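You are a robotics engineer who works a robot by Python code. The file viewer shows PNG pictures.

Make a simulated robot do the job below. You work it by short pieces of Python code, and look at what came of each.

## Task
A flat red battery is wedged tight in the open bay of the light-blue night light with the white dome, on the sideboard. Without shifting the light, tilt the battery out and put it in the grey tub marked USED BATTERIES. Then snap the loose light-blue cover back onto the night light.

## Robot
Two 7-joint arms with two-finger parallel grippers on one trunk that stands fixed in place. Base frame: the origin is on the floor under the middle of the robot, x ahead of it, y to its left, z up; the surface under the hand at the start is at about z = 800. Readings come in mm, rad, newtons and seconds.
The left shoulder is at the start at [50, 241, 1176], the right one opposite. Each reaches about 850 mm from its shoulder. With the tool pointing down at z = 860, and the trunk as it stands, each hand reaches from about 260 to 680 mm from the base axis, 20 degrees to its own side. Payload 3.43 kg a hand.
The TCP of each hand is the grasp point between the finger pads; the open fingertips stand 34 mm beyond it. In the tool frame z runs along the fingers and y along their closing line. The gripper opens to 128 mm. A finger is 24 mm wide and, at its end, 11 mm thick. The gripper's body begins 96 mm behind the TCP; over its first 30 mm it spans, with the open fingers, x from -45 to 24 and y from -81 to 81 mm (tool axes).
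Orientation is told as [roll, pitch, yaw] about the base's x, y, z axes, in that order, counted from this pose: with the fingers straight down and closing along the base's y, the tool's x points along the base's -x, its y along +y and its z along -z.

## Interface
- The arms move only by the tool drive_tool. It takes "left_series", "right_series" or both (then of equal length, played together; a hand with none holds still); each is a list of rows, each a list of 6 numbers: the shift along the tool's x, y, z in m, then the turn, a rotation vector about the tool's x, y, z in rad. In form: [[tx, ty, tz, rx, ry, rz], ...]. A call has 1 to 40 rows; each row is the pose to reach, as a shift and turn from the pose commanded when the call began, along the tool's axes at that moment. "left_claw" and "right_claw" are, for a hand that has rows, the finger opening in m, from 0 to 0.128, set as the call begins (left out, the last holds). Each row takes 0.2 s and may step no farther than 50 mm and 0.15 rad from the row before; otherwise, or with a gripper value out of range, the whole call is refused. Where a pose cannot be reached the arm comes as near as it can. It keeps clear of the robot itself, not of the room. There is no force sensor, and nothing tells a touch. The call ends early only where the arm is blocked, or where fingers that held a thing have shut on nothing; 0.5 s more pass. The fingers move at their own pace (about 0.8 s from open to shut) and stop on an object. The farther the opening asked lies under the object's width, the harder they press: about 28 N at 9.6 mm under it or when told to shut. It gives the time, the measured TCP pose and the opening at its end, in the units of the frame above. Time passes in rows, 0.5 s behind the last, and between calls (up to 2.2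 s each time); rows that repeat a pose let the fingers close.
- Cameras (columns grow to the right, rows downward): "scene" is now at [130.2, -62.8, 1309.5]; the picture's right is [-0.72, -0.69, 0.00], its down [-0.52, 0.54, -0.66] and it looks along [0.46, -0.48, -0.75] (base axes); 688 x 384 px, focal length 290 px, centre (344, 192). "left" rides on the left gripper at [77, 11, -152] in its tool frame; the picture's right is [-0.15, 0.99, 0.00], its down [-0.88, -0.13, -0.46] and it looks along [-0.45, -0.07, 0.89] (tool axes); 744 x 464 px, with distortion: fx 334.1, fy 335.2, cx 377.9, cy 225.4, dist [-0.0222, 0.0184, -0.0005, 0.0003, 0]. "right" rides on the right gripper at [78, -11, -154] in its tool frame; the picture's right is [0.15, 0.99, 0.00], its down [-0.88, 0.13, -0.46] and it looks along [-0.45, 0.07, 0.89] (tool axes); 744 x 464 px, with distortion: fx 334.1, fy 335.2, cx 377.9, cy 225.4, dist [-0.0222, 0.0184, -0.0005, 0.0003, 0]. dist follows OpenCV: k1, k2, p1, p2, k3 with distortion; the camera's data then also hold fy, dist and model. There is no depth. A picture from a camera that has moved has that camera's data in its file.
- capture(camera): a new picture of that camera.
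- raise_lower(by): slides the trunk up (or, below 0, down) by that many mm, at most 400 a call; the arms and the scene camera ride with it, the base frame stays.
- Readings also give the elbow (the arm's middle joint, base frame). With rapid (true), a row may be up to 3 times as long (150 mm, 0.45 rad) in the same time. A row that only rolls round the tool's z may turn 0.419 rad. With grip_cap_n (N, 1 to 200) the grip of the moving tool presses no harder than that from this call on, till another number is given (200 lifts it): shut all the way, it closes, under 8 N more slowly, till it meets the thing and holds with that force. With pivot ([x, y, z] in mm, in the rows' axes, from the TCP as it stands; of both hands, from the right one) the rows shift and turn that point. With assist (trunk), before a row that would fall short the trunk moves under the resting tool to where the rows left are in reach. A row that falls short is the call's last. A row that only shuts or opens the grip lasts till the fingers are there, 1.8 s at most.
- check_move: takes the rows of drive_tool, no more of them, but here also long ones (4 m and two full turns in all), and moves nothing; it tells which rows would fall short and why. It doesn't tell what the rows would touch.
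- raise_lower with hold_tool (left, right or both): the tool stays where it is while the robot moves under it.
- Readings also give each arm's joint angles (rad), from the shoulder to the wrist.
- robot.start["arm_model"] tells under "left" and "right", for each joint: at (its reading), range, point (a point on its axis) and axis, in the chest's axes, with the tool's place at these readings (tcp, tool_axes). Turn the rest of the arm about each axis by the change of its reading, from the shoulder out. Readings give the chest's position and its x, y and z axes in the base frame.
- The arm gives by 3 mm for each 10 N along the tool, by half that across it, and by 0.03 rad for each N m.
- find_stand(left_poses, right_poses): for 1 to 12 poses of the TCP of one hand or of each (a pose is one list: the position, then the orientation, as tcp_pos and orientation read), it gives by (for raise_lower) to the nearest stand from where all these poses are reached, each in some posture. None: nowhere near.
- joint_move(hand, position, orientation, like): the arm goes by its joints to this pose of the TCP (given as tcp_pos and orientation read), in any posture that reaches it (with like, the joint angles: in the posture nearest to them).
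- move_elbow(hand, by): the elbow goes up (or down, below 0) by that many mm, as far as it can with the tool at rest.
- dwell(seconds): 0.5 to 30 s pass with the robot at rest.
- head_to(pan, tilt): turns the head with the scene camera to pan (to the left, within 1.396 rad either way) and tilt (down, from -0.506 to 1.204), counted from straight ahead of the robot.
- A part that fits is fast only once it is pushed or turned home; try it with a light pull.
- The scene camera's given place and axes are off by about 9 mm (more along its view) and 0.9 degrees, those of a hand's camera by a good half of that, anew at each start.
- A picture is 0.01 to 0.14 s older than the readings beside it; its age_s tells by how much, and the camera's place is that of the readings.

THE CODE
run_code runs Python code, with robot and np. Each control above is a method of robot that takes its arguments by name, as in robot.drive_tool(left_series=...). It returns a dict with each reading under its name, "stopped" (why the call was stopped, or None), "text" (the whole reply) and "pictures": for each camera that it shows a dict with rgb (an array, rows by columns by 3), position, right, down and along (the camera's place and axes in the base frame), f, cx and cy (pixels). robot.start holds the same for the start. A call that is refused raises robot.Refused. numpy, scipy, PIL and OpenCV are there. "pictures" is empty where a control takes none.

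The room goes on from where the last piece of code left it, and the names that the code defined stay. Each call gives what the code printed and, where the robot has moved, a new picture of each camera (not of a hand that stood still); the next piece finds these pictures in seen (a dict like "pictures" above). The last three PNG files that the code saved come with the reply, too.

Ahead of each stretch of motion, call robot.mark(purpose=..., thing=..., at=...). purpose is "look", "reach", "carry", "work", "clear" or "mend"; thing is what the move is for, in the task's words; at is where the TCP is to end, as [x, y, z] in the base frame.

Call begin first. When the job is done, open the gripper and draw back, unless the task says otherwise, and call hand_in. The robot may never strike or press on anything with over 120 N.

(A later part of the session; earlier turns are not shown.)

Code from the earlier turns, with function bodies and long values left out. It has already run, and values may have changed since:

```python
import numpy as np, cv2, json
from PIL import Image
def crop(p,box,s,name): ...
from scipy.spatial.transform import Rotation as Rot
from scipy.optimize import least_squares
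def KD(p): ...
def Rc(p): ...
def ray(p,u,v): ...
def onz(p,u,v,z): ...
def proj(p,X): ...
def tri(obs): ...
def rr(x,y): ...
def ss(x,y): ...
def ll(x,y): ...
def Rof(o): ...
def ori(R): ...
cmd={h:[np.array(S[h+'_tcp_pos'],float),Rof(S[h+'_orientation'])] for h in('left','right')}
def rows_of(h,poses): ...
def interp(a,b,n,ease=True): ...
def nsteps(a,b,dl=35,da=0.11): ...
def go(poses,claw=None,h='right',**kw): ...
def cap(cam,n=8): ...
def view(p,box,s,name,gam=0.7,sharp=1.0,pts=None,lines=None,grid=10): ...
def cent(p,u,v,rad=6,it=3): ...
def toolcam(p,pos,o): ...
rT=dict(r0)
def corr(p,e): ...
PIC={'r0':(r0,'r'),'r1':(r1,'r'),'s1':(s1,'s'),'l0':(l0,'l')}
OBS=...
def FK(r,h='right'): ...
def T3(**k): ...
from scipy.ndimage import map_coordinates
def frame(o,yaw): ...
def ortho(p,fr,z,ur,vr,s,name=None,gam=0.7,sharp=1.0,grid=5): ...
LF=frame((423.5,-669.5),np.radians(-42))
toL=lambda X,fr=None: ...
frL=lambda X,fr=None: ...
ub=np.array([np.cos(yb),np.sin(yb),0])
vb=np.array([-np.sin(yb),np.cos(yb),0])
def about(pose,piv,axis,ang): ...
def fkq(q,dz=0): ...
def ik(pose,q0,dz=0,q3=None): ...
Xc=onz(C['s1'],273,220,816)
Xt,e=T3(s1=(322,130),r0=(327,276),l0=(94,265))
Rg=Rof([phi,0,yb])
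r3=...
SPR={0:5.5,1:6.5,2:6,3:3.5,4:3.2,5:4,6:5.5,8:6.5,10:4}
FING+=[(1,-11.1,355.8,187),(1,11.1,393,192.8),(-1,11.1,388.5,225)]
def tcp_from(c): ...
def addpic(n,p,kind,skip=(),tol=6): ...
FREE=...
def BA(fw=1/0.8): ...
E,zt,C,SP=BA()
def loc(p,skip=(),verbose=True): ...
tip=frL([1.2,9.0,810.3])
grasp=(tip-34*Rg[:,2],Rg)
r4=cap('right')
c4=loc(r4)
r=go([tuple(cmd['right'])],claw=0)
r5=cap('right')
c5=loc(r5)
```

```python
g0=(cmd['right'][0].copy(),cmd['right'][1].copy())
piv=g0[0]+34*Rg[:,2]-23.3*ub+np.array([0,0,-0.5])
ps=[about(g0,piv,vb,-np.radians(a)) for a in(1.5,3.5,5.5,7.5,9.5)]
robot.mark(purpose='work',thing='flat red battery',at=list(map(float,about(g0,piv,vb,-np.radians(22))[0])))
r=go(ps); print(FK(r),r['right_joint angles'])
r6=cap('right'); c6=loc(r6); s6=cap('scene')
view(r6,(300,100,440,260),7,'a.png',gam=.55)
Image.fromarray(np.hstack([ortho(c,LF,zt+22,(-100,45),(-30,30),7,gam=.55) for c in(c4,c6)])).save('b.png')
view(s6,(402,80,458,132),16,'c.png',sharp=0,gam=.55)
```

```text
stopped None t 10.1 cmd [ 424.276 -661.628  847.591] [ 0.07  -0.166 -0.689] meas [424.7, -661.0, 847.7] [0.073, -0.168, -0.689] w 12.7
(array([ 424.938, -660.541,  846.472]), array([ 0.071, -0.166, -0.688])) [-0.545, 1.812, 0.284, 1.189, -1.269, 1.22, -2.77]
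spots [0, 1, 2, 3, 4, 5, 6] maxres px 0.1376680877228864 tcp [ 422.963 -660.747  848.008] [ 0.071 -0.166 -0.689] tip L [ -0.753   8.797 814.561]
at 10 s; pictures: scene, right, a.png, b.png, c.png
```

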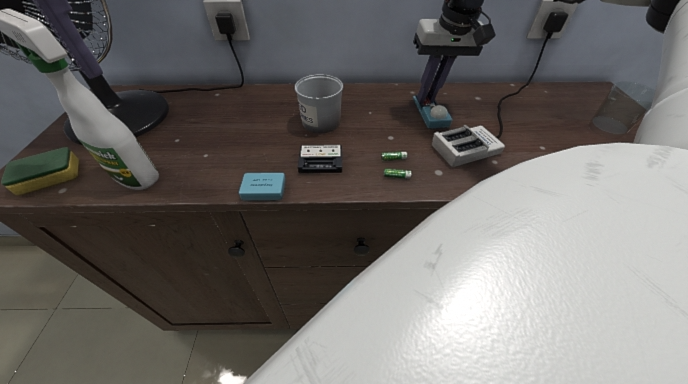

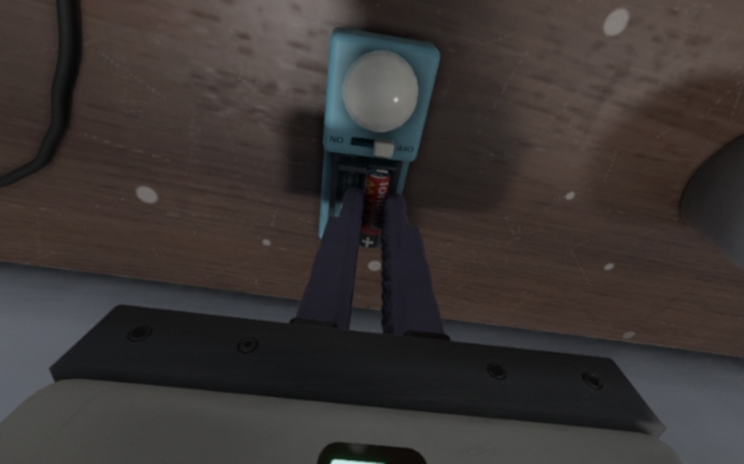

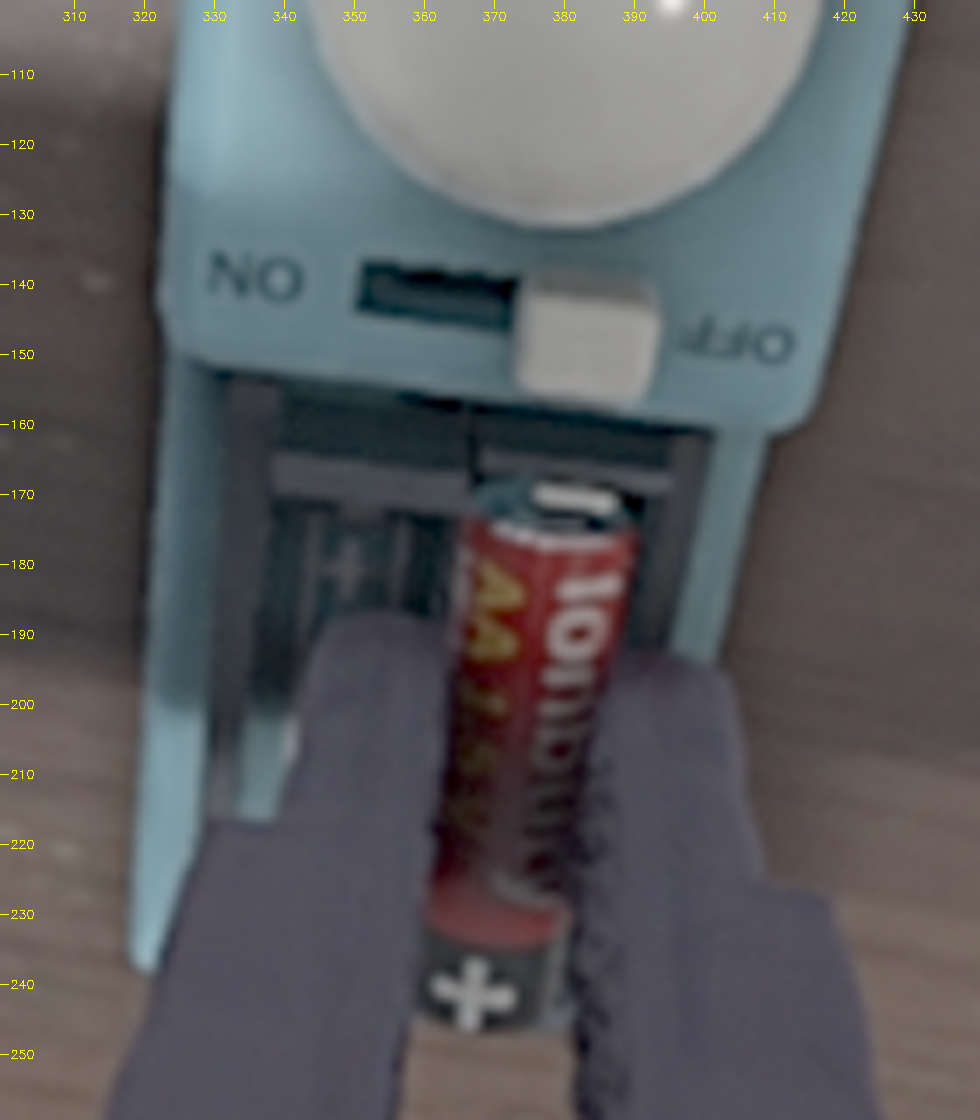

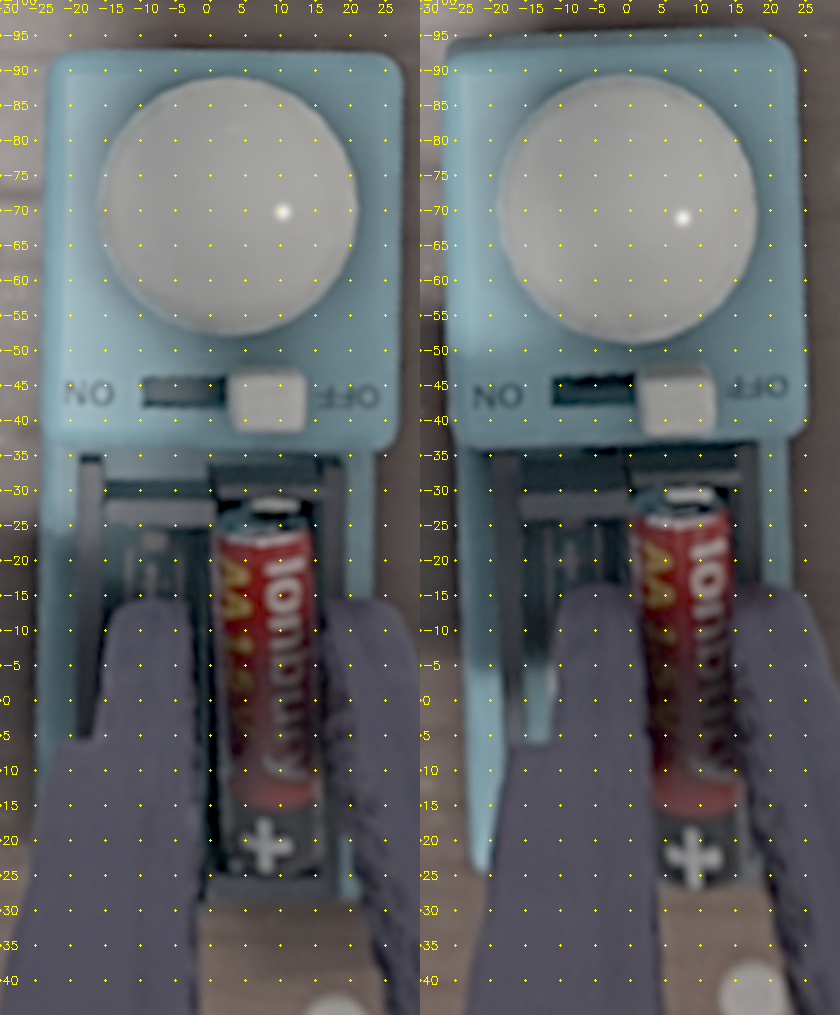

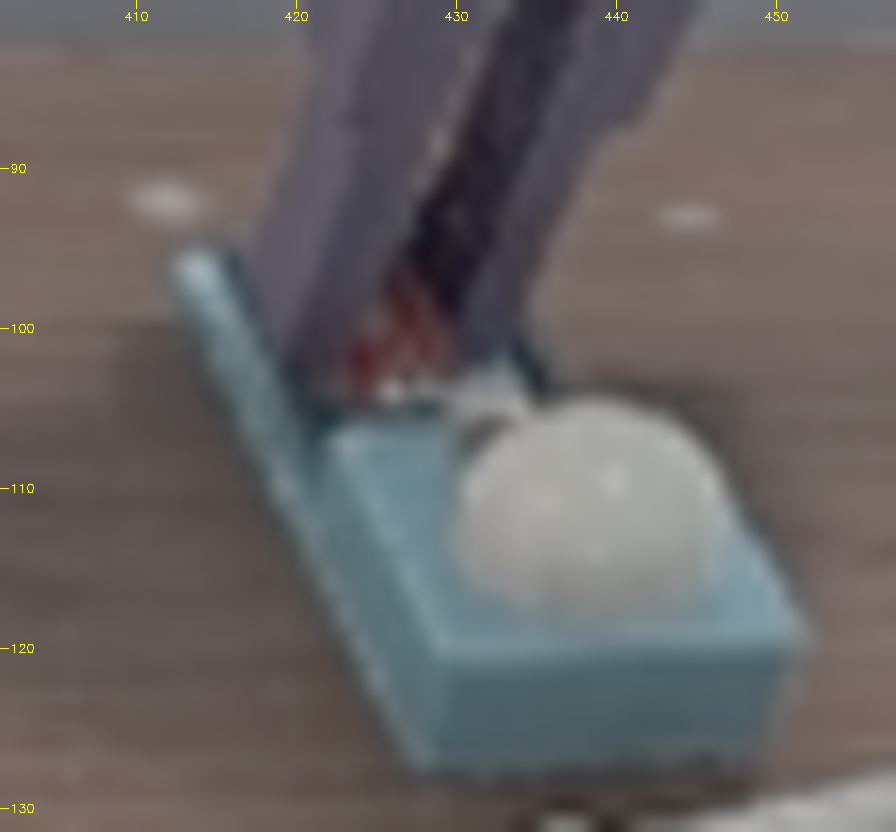

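```python
ps=[]
for a,dz in zip((11.5,13.5,15.5,17.5,19.5,21.5),(-.6,-1,-1,-1,-.8,-.6)):
    p,R=about(g0,piv,vb,-np.radians(a)); ps.append((p+[0,0,dz]+ub*(a-9.5)/12*1.0,R))
r=go(ps); print(FK(r),r['right_joint angles']); print('cmd tip',toL(ps[-1][0]+34*ps[-1][1][:,2]))
r7=cap('right'); c7=loc(r7); s7=cap('scene')
view(r7,(300,100,440,260),7,'a.png',gam=.55)
Image.fromarray(np.hstack([ortho(c,LF,zt+22,(-100,45),(-30,30),7,gam=.55) for c in(c6,c7)])).save('b.png')
view(s7,(402,80,458,132),16,'c.png',sharp=0,gam=.55)
```

```text
stopped None t 11.5 cmd [ 418.693 -657.026  849.762] [ 0.07  -0.375 -0.689] meas [420.8, -656.6, 849.1] [0.075, -0.378, -0.689] w 12.7
(array([ 420.115, -655.456,  848.94 ]), array([ 0.073, -0.378, -0.687])) [-0.195, 1.351, 0.45, 1.499, -1.93, 1.433, -2.644]
cmd tip [  0.396   8.965 818.205]
spots [0, 1, 3, 4, 5, 6] maxres px 0.18631779606900523 tcp [ 417.421 -655.626  849.703] [ 0.073 -0.379 -0.689] tip L [ -1.388   9.271 818.195]
at 12 s; pictures: scene, right, a.png, b.png, c.png
```

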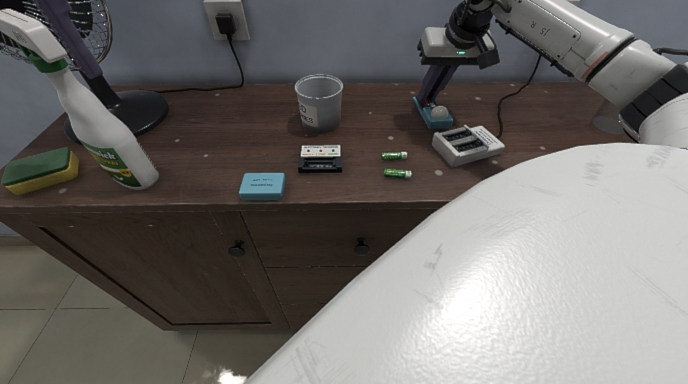

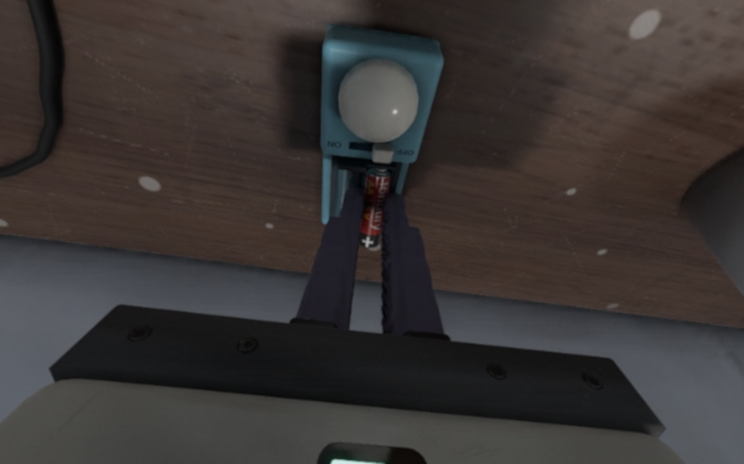

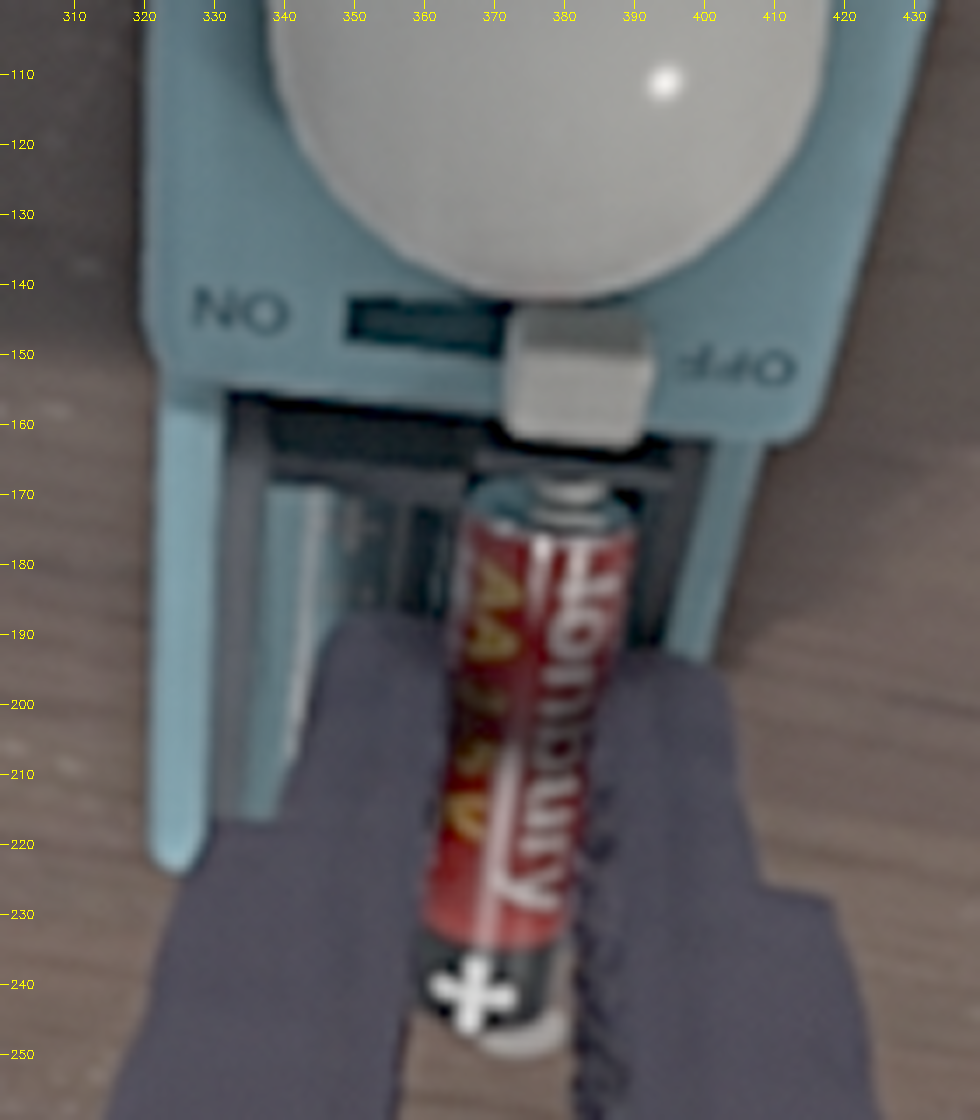

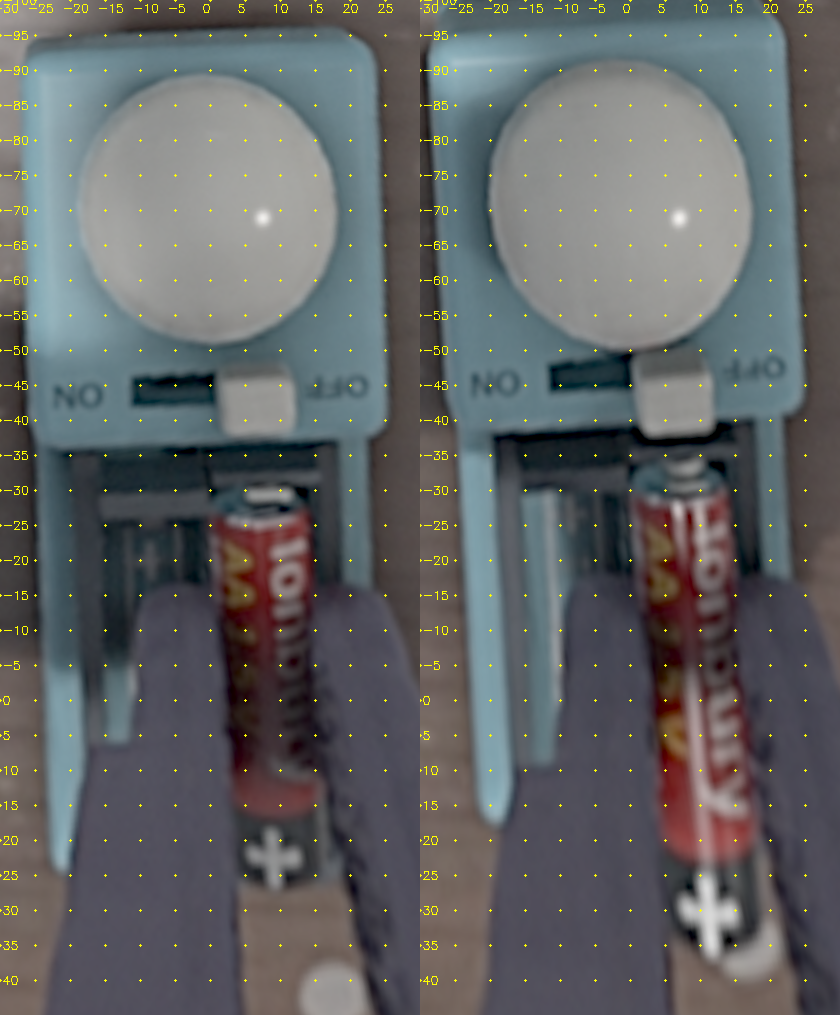

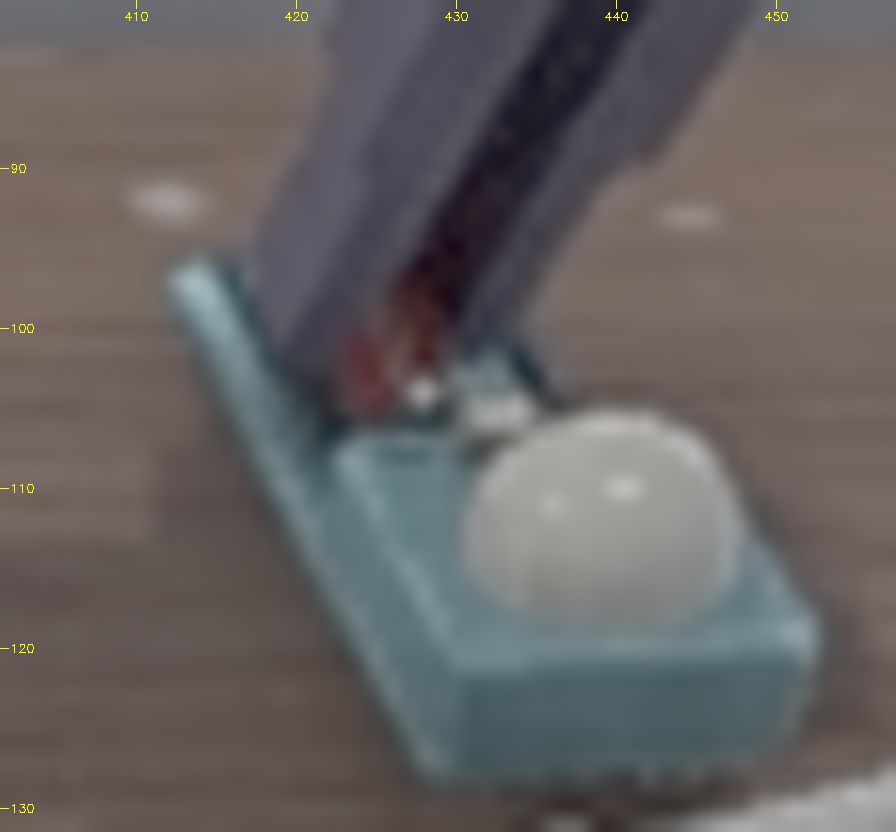

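```python
p0,Rt=cmd['right'][0].copy(),cmd['right'][1].copy(); ax=-Rt[:,0]
ps=[(p0+ax*a+[0,0,dz],Rt) for a,dz in((2.5,0.3),(5.5,1.2),(8,4),(9,11),(9,24),(9,42))]
robot.mark(purpose='work',thing='flat red battery',at=list(map(float,ps[-1][0])))
r=go(ps); print(FK(r),r['right_joint angles'])
r8=cap('right'); c8=loc(r8); s8=cap('scene'); rd8=r
Image.fromarray(np.hstack([ortho(c,LF,zt+6,(-100,45),(-35,35),7,gam=.55) for c in(C['r1'],c8)])).save('a.png')
TF=frame(Xt[:2],0)
Image.fromarray(np.hstack([ortho(c,TF,888,(-60,60),(-60,60),4,gam=.7,grid=10) for c in(C['r0'],C['s1'],C['l0'])])).save('b.png')
t=corr(rT,E['r'])
def onx(u,v,x):
    o,d=ray(t,u,v); return o+d*(x-o[0])/d[0]
print([onx(*uv,11) for uv in((421,200),(429,228),(438,231),(465,303),(320,213),(307,215),(279,272))])
```

```text
stopped None t 13.1 cmd [ 425.154 -662.352  895.06 ] [ 0.07  -0.375 -0.689] meas [426.2, -662.4, 895.4] [0.072, -0.372, -0.688] w 12.7
(array([ 426.493, -661.856,  895.563]), array([ 0.073, -0.373, -0.687])) [-0.127, 1.482, 0.391, 1.433, -1.813, 1.456, -2.653]
spots [1, 3, 4, 5, 6, 8] maxres px 0.10523065370159657 tcp [ 423.765 -661.816  896.05 ] [ 0.071 -0.372 -0.689] tip L [  7.27    8.845 864.458]
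[array([11.   , 27.874, 28.561]), array([11.   , 27.819, -8.3  ]), array([ 11.   ,  32.111, -10.4  ]), array([ 11.   ,  33.212, -64.839]), array([ 11.   , -27.226,  -7.014]), array([ 11.   , -32.9  , -11.073]), array([ 11.   , -33.534, -59.379])]
at 13 s; pictures: scene, right, a.png, b.png
```

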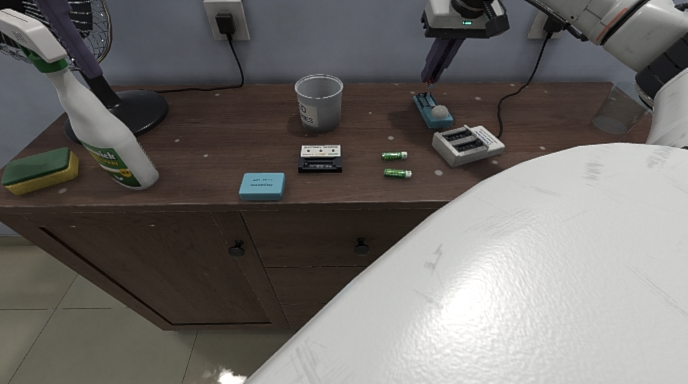

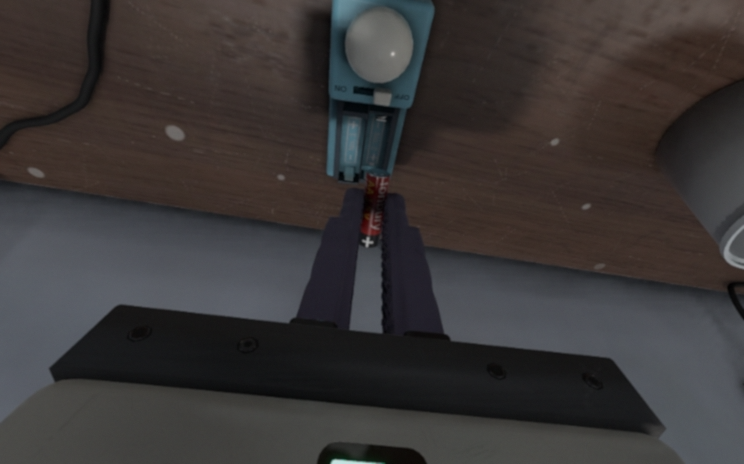

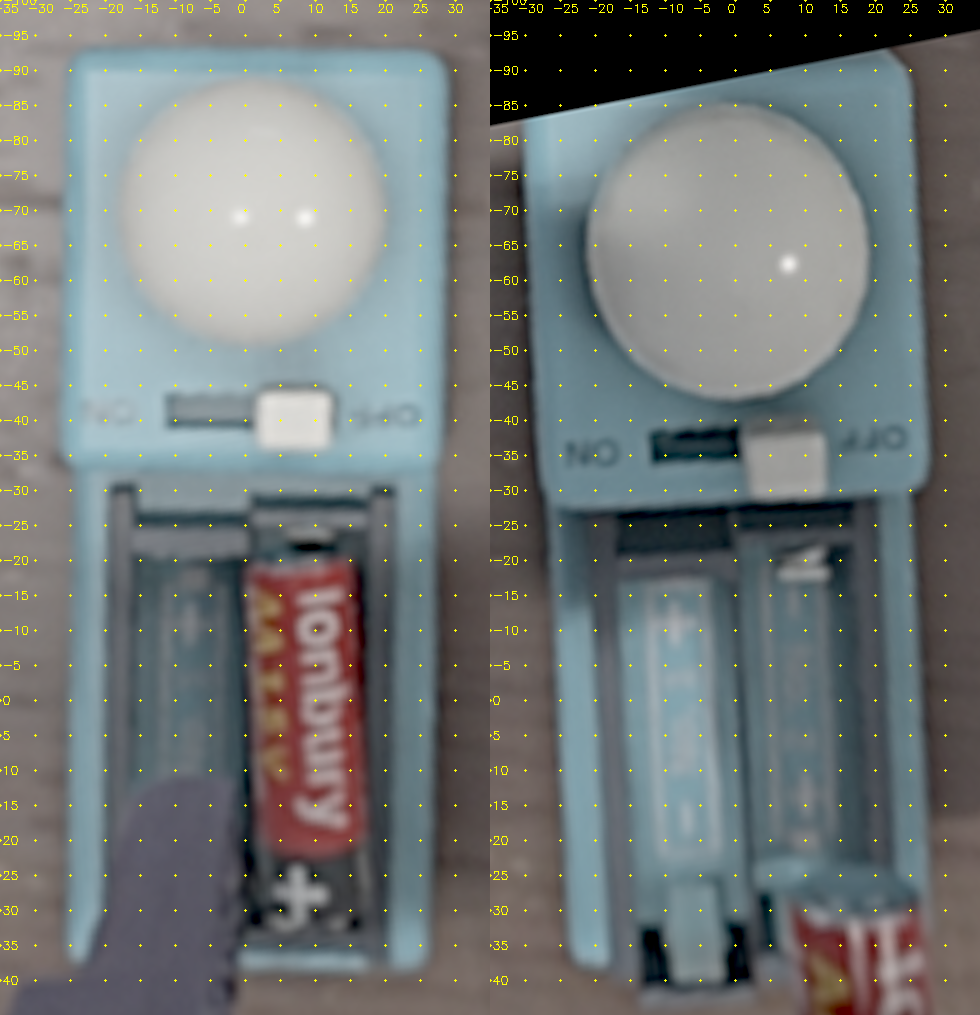

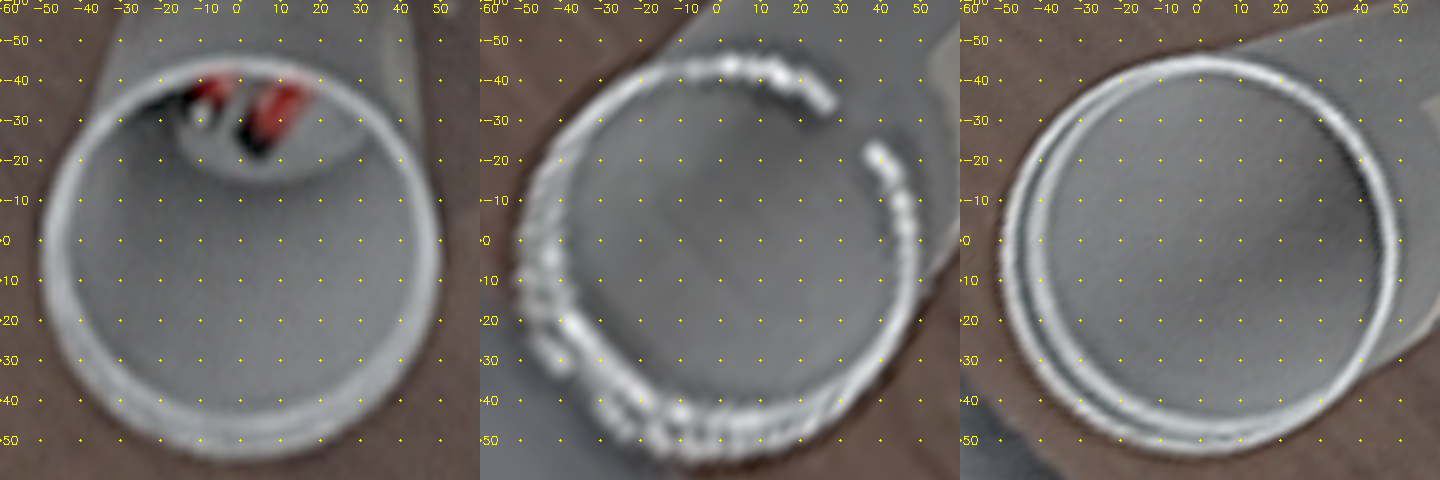

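```python
from scipy.interpolate import BPoly
def bez(ctrl,Ra,Rb,n,ease=True,rspan=(0,1)):
    bp=BPoly(np.array(ctrl,float)[:,None,:],[0,1]); rv=Rot.from_matrix(Ra.T@Rb).as_rotvec(); out=[]
    for i in range(1,n+1):
        t=i/n
        if ease: t=0.5*t+0.5*t*t*(3-2*t)
        s=np.clip((t-rspan[0])/(rspan[1]-rspan[0]),0,1)
        out.append((bp(t),Ra@Rot.from_rotvec(rv*s).as_matrix()))
    return out
TUB=np.array([557,-440.]); Rtub=Rof([0,0,np.radians(-88)])
p0,Rt=cmd['right']
ps=bez([p0,p0+[10,15,75],np.r_[TUB-[15,25],985],np.r_[TUB,945]],Rt,Rtub,12)
print([ (p+34*R[:,2]).round() for p,R in ps])
ck=robot.check_move(right_series=rows_of('right',ps+[(np.r_[TUB,862],Rtub)]))['text']; print(ck)
if 'every row is in reach' in ck:
    robot.mark(purpose='carry',thing='flat red battery',at=[557,-440,862])
    r=go(ps); print(FK(r),r['right_joint angles'])
    r9=cap('right'); c9=loc(r9); s9=cap('scene')
    Image.fromarray(np.hstack([ortho(c9,frame(TUB,0),z,(-60,60),(-60,60),5,gam=.6,grid=10) for z in(888,812)])).save('a.png')
```

```text
[array([ 438., -665.,  874.]), array([ 442., -656.,  887.]), array([ 450., -641.,  901.]), array([ 462., -619.,  913.]), array([ 477., -591.,  923.]), array([ 494., -559.,  930.]), array([ 511., -527.,  933.]), array([ 527., -498.,  932.]), array([ 540., -474.,  929.]), array([ 549., -457.,  923.]), array([ 554., -446.,  917.]), array([ 557., -440.,  911.])]
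every row is in reach
stopped None t 16.0 cmd [ 557. -440.  945.] [ 0.     0.    -1.536] meas [557.5, -439.4, 944.7] [0.005, 0.003, -1.533] w 12.7
(array([ 557.331, -438.982,  943.996]), array([ 0.002,  0.001, -1.532])) [-0.913, 2.47, 0.56, 0.986, -0.845, 1.442, -1.606]
spots [0, 4, 6] maxres px 0.06842535745664691 tcp [ 556.439 -439.216  945.846] [ 0.002 -0.    -1.533] tip L [-55.237 260.144 911.847]
at 16 s; pictures: scene, right, a.png
```

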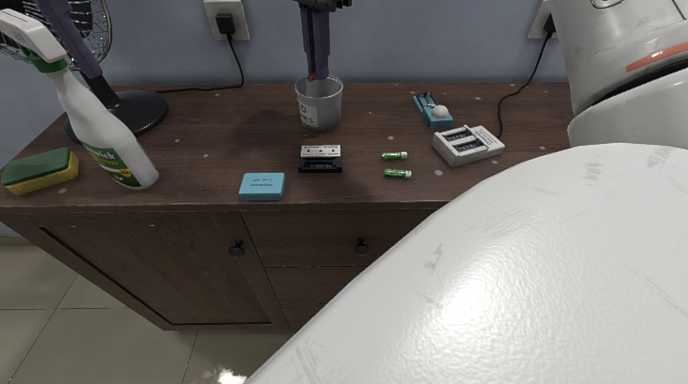

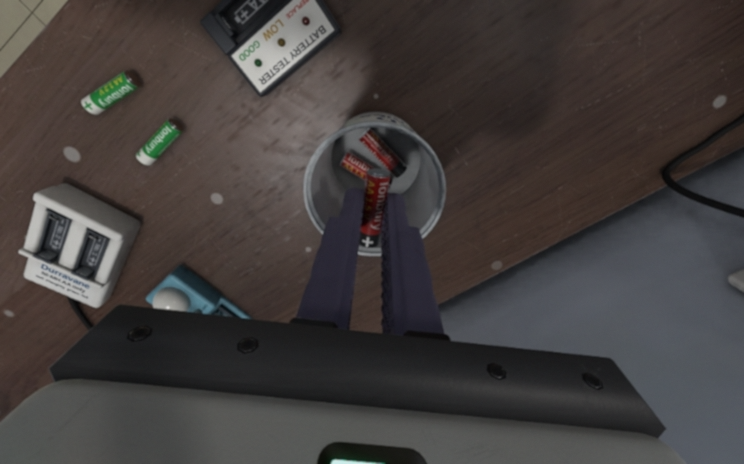

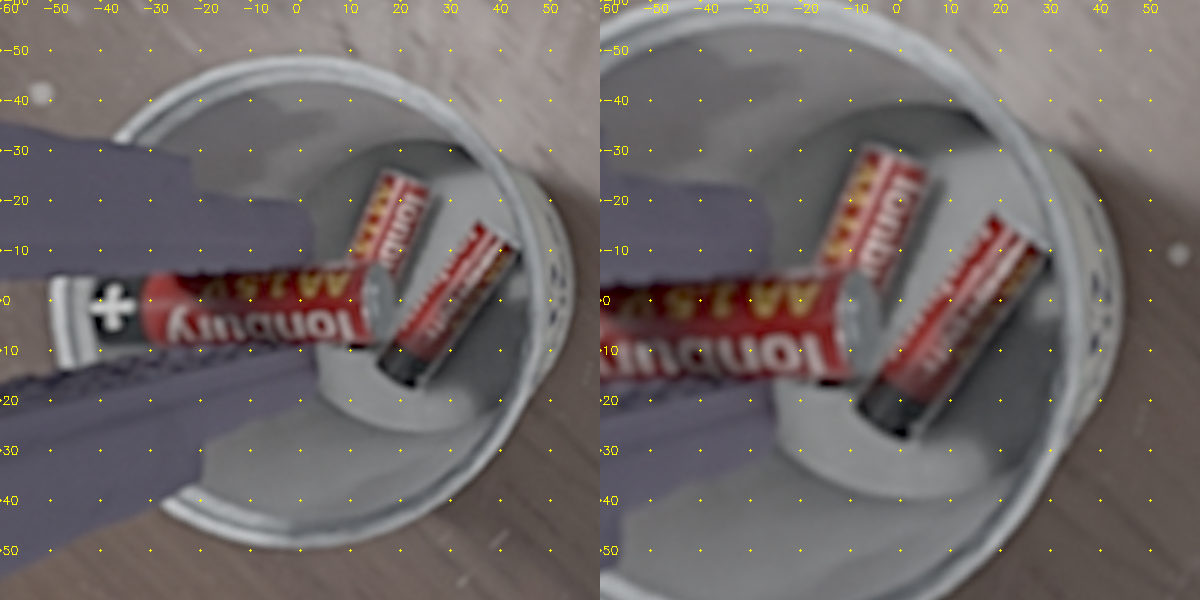

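```python
robot.mark(purpose='carry',thing='flat red battery',at=[557,-440,860])
low=(np.r_[TUB,859.5],Rtub)
r=go(interp(cmd['right'],low,6))
robot.mark(purpose='clear',thing='flat red battery',at=[557,-440,950])
r=go([low],claw=28)
l1=cap('left'); s10=cap('scene')
cl=dict(C['l0']); 
CF=frame(Xc[:2],np.radians(-136))
for z,nm in((zt+16,'a.png'),(zt,'b.png')):
    Image.fromarray(np.hstack([ortho(C[n],CF,z,(-55,55),(-42,42),6,gam=.7) for n in('l0','r0','s1')])).save(nm)
view(l1,(205,135,290,210),12,'c.png')
```

```text
stopped None t 17.6 cmd [ 557.  -440.   859.5] [ 0.     0.    -1.536] meas [559.4, -437.1, 858.8] [0.001, 0.0, -1.533] w 12.7
stopped None t 18.3 cmd [ 557.  -440.   859.5] [ 0.     0.    -1.536] meas [559.3, -437.0, 858.8] [0.001, 0.0, -1.533] w 27.8
at 18 s; pictures: scene, right, a.png, b.png, c.png
```

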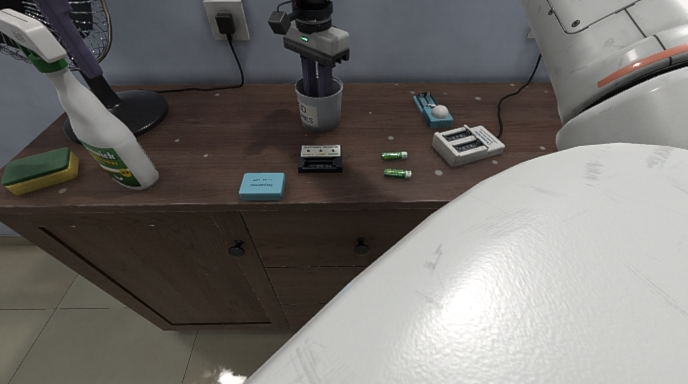

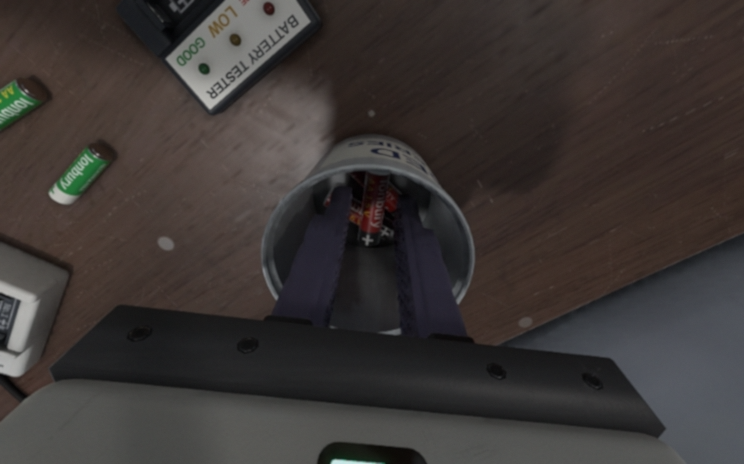

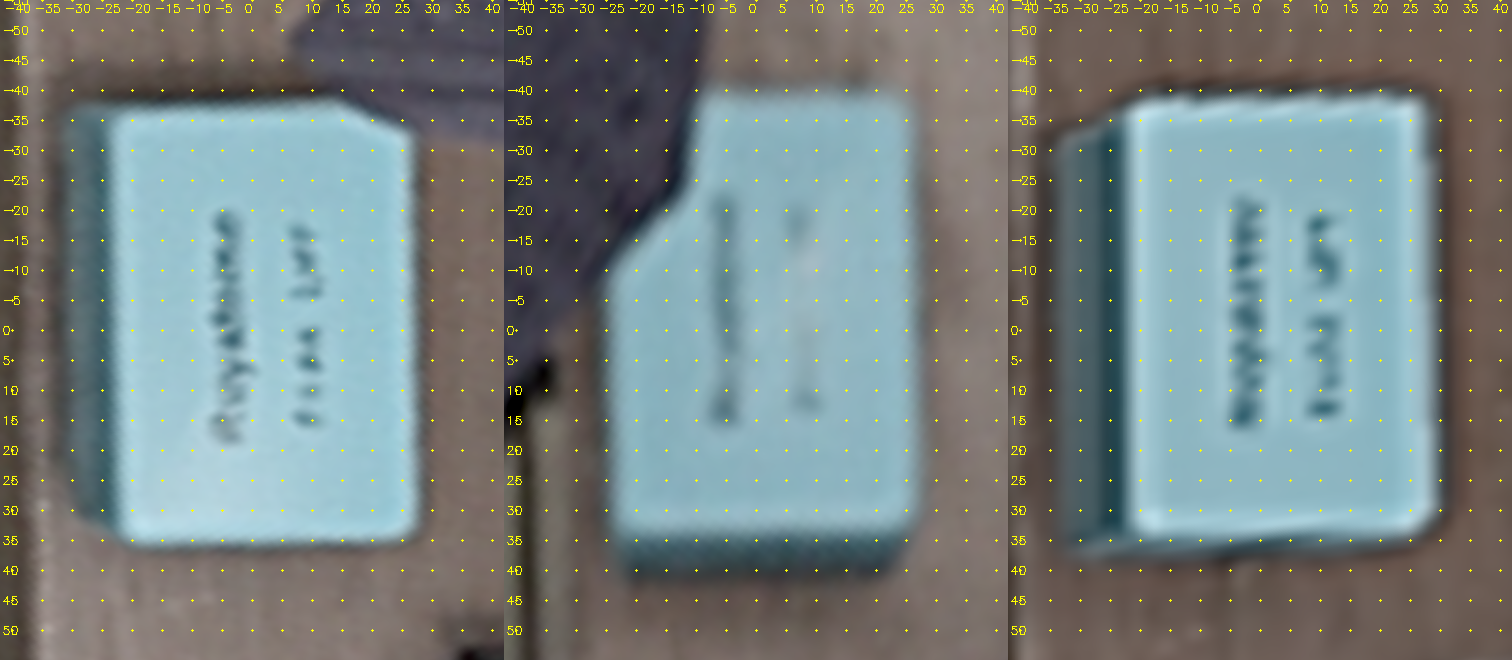

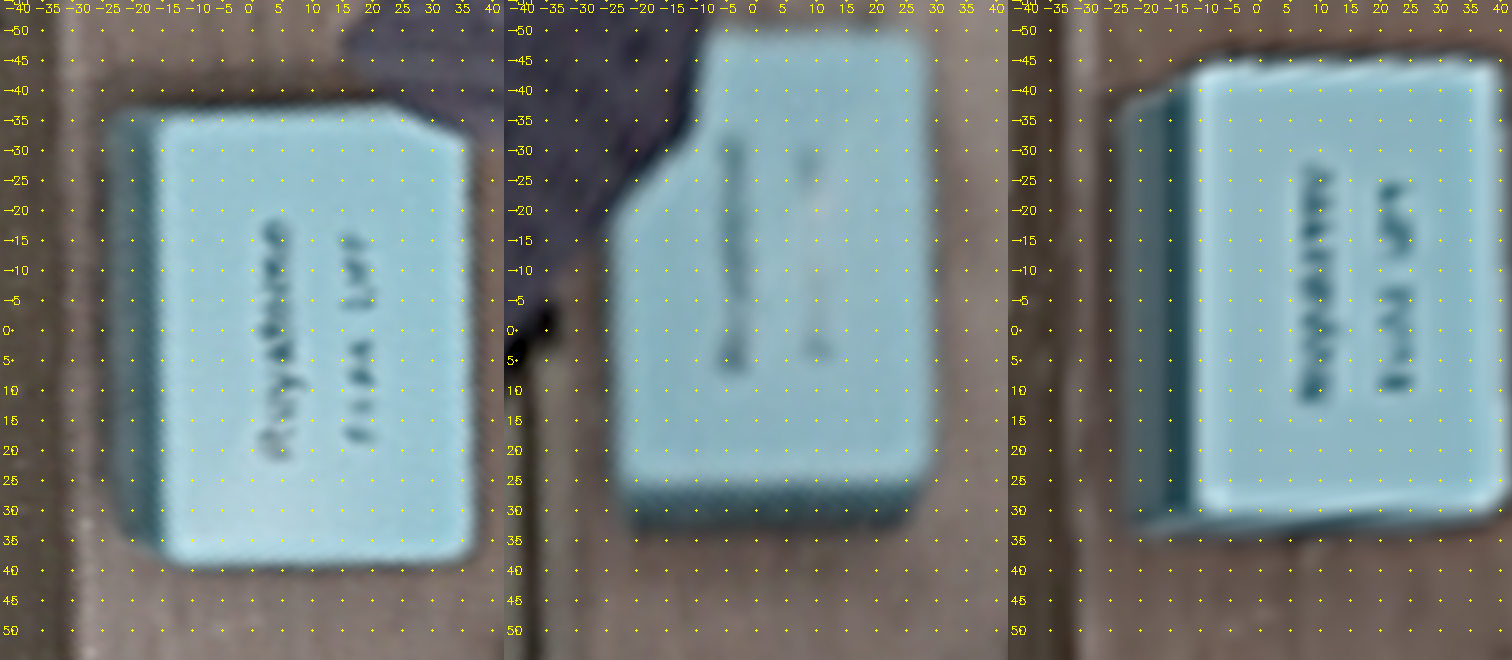

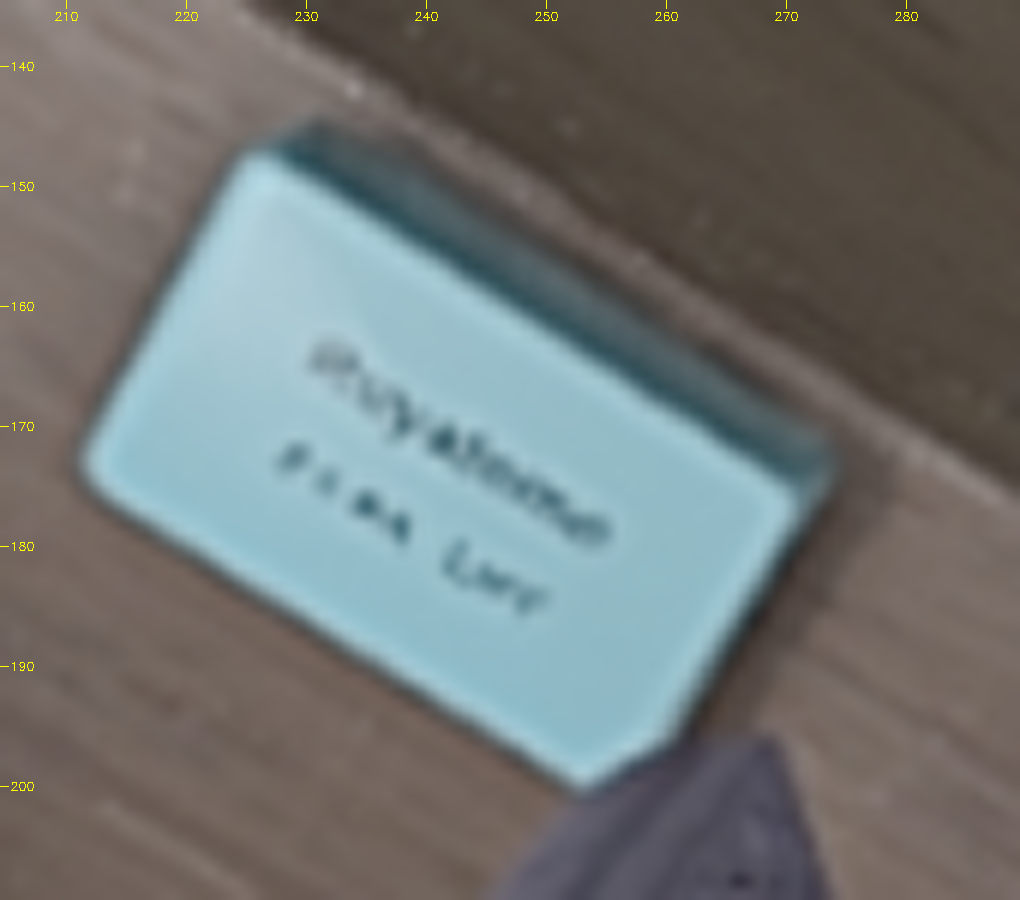

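```python
cc=frL([-2,1.5,0],CF); yc=np.radians(-134.7); Rcv=Rof([0,0,yc])
upp=(np.r_[TUB,942],Rtub)
hov=np.r_[cc[:2],885]
ps2=bez([upp[0],upp[0]+[-12,35,25],hov+[8,-25,70],hov],Rtub,Rcv,11)
ck=robot.check_move(right_series=rows_of('right',[upp]+ps2+[(np.r_[cc[:2],836],Rcv)]))['text']; print(ck); print([(p+34*R[:,2]).round() for p,R in ps2])
if 'every row is in reach' in ck:
    robot.mark(purpose='clear',thing='grey tub',at=list(map(float,upp[0])))
    r=go(interp(cmd['right'],upp,4))
    robot.mark(purpose='reach',thing='light-blue cover',at=[float(cc[0]),float(cc[1]),837.])
    r=go(ps2,claw=72); print(FK(r),r['right_joint angles'])
    r11=cap('right'); c11=loc(r11); s11=cap('scene')
    CF=frame(cc,yc)
    Image.fromarray(np.hstack([ortho(c11,CF,z,(-55,55),(-42,42),8,gam=.7) for z in(zt+16,zt)])).save('a.png')
```

```text
every row is in reach
[array([ 555., -433.,  912.]), array([ 550., -420.,  916.]), array([ 543., -401.,  919.]), array([ 534., -375.,  920.]), array([ 523., -346.,  918.]), array([ 512., -315.,  912.]), array([ 501., -286.,  902.]), array([ 493., -262.,  890.]), array([ 486., -244.,  876.]), array([ 482., -233.,  862.]), array([ 481., -228.,  851.])]
stopped None t 19.7 cmd [ 557. -440.  942.] [ 0.     0.    -1.536] meas [558.5, -437.3, 940.7] [0.001, 0.0, -1.533] w 27.8
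stopped None t 22.4 cmd [ 480.646 -227.671  885.   ] [ 0.     0.    -2.351] meas [483.0, -226.9, 881.8] [0.001, 0.002, -2.351] w 71.8
(array([ 482.15 , -228.349,  882.459]), array([ 0.002,  0.002, -2.352])) [-0.899, 2.525, 0.784, 1.689, -1.047, 1.203, -0.033]
spots [5] maxres px 0.05495606153567678 tcp [ 479.105 -226.072  884.518] [ 0.003 -0.004 -2.355] tip L [-255.281  366.59   850.519]
at 22 s; pictures: scene, right, a.png
```

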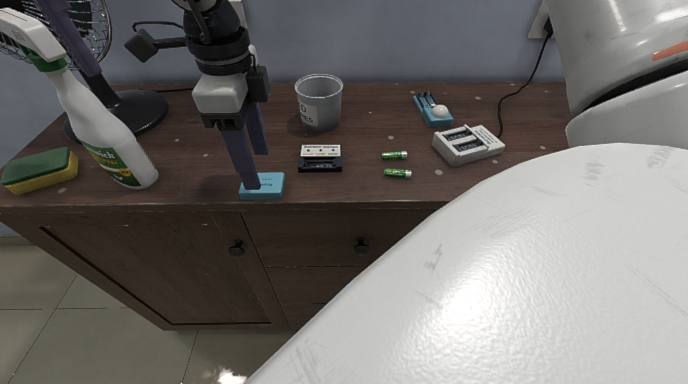

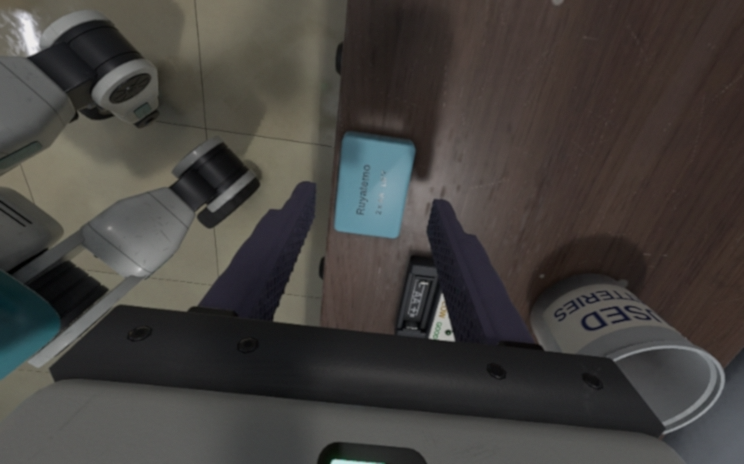

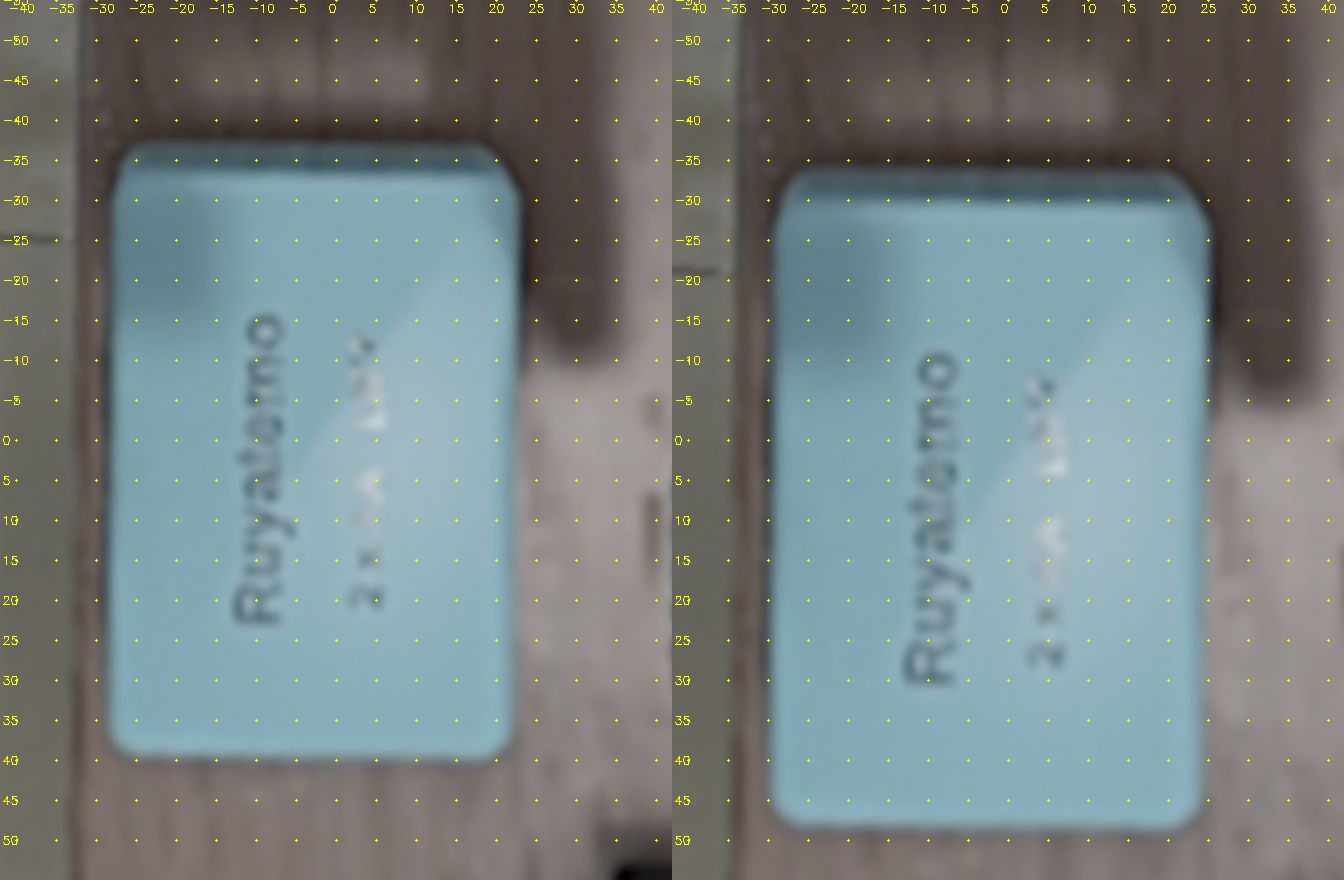

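```python
def edges(c,fr,z,u0,u1,v0,v1,win=2.5,sides='abcd',mar=6,chan=None):
    g=c.get('fl',c['rgb']).astype(float); g=g[...,2] if chan is None else g@np.array(chan); out={}
    for s in sides:
        T=np.linspace(*( (u0+mar,u1-mar) if s in'ab' else (v0+mar,v1-mar)),14); D=np.arange(-win,win,0.05); e=[]
        for t in T:
            b={'a':v0,'b':v1,'c':u0,'d':u1}[s]; pr=0
            for dt in(-1,0,1):
                P=np.c_[np.full(len(D),t+dt),b+D,np.full(len(D),z)] if s in'ab' else np.c_[b+D,np.full(len(D),t+dt),np.full(len(D),z)]
                q=proj(c,frL(P,fr)); pr=pr+map_coordinates(g,[q[:,1],q[:,0]],order=1)
            gr=np.gradient(pr)*(1 if s in'ac' else -1); w=np.clip(gr-0.5*gr.max(),0,None); e.append(b+(w*D).sum()/w.sum())
        k=np.polyfit(T-T.mean(),e,1); out[s]=(round(k[1],2),round(np.degrees(k[0])*(1 if s in'ab' else -1),2),round(np.std(e-np.polyval(k,T-T.mean())),2))
    return {k:tuple(map(float,v)) for k,v in out.items()}
c11=corr(r11,E['r']); p,R=tcp_from(c11); print(toL(p,CF),ori(R),toL(c11['position'],CF))
ortho(c11,CF,zt+16,(-55,55),(-42,42),8,'a.png')
print(edges(c11,CF,zt+16,-35,38,-26,24,win=4))
for n in('r1','r3'): print(n,edges(C[n],LF,zt+22,-92.5,-36.5,-23.5,27,sides='abc'))
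```

```text
[ -2.771  -2.329 882.778] [ 0.     0.003 -2.351] [ -85.762   -9.892 1041.034]
{'a': (-28.1, -0.21, 0.1), 'b': (21.28, -0.82, 0.24), 'c': (-36.88, -0.5, 0.07), 'd': (35.21, -0.1, 0.05)}
r1 {'a': (-22.94, -1.43, 0.28), 'b': (27.31, -0.95, 0.02), 'c': (-92.32, 0.14, 0.18)}
r3 {'a': (-23.24, -1.3, 0.13), 'b': (27.17, -0.84, 0.04), 'c': (-92.75, -0.37, 0.11)}
at 22 s; pictures: a.png
```

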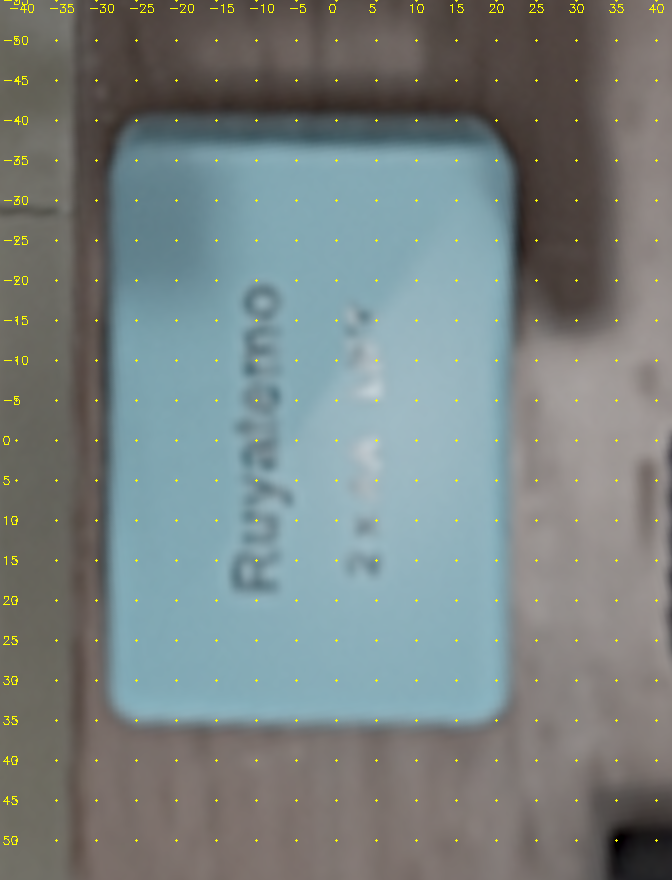

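```python
cmd['right'][0]=tcp_from(c11)[0]
Rcv=Rof([0,0,yc-np.radians(0.35)]); gc=(frL([-0.85,-3.3,837],CF),Rcv)
robot.mark(purpose='reach',thing='light-blue cover',at=list(map(float,gc[0])))
r=go(interp(cmd['right'],gc,5),claw=62); print(FK(r))
r12=cap('right'); c12=corr(r12,E['r']); p,R=tcp_from(c12); print(toL(p,CF),ori(R))
e=edges(c12,CF,zt+16,-37,35,-28,21.5,win=3); print(e)
ortho(c12,CF,zt+16,(-55,55),(-42,42),8,'a.png')
if r['stopped'] is None and abs(r['right_tcp_pos'][2]-836.5)<2.5:
    r=go([gc],claw=0); r13=cap('right'); c13=corr(r13,E['r']); rd13=r
    ortho(c13,CF,zt+16,(-55,55),(-42,42),8,'b.png')
    s13=cap('scene'); view(s13,(225,150,305,215),12,'c.png',sharp=0)
```

```text
stopped None t 23.7 cmd [ 478.898 -224.746  837.   ] [ 0.     0.    -2.357] meas [478.1, -228.7, 837.9] [0.003, 0.001, -2.358] w 61.9
(array([ 478.684, -229.382,  837.617]), array([ 0.002,  0.001, -2.358]))
[  0.915  -3.599 837.662] [ 0.001  0.001 -2.359]
{'a': (-28.11, 0.07, 0.13), 'b': (21.41, -1.33, 0.38), 'c': (-36.92, -0.76, 0.12), 'd': (35.8, -0.32, 0.05)}
stopped None t 24.9 cmd [ 478.898 -224.746  837.   ] [ 0.     0.    -2.357] meas [478.2, -228.6, 837.9] [0.003, 0.001, -2.36] w 49.2
at 25 s; pictures: scene, right, a.png, b.png, c.png
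```

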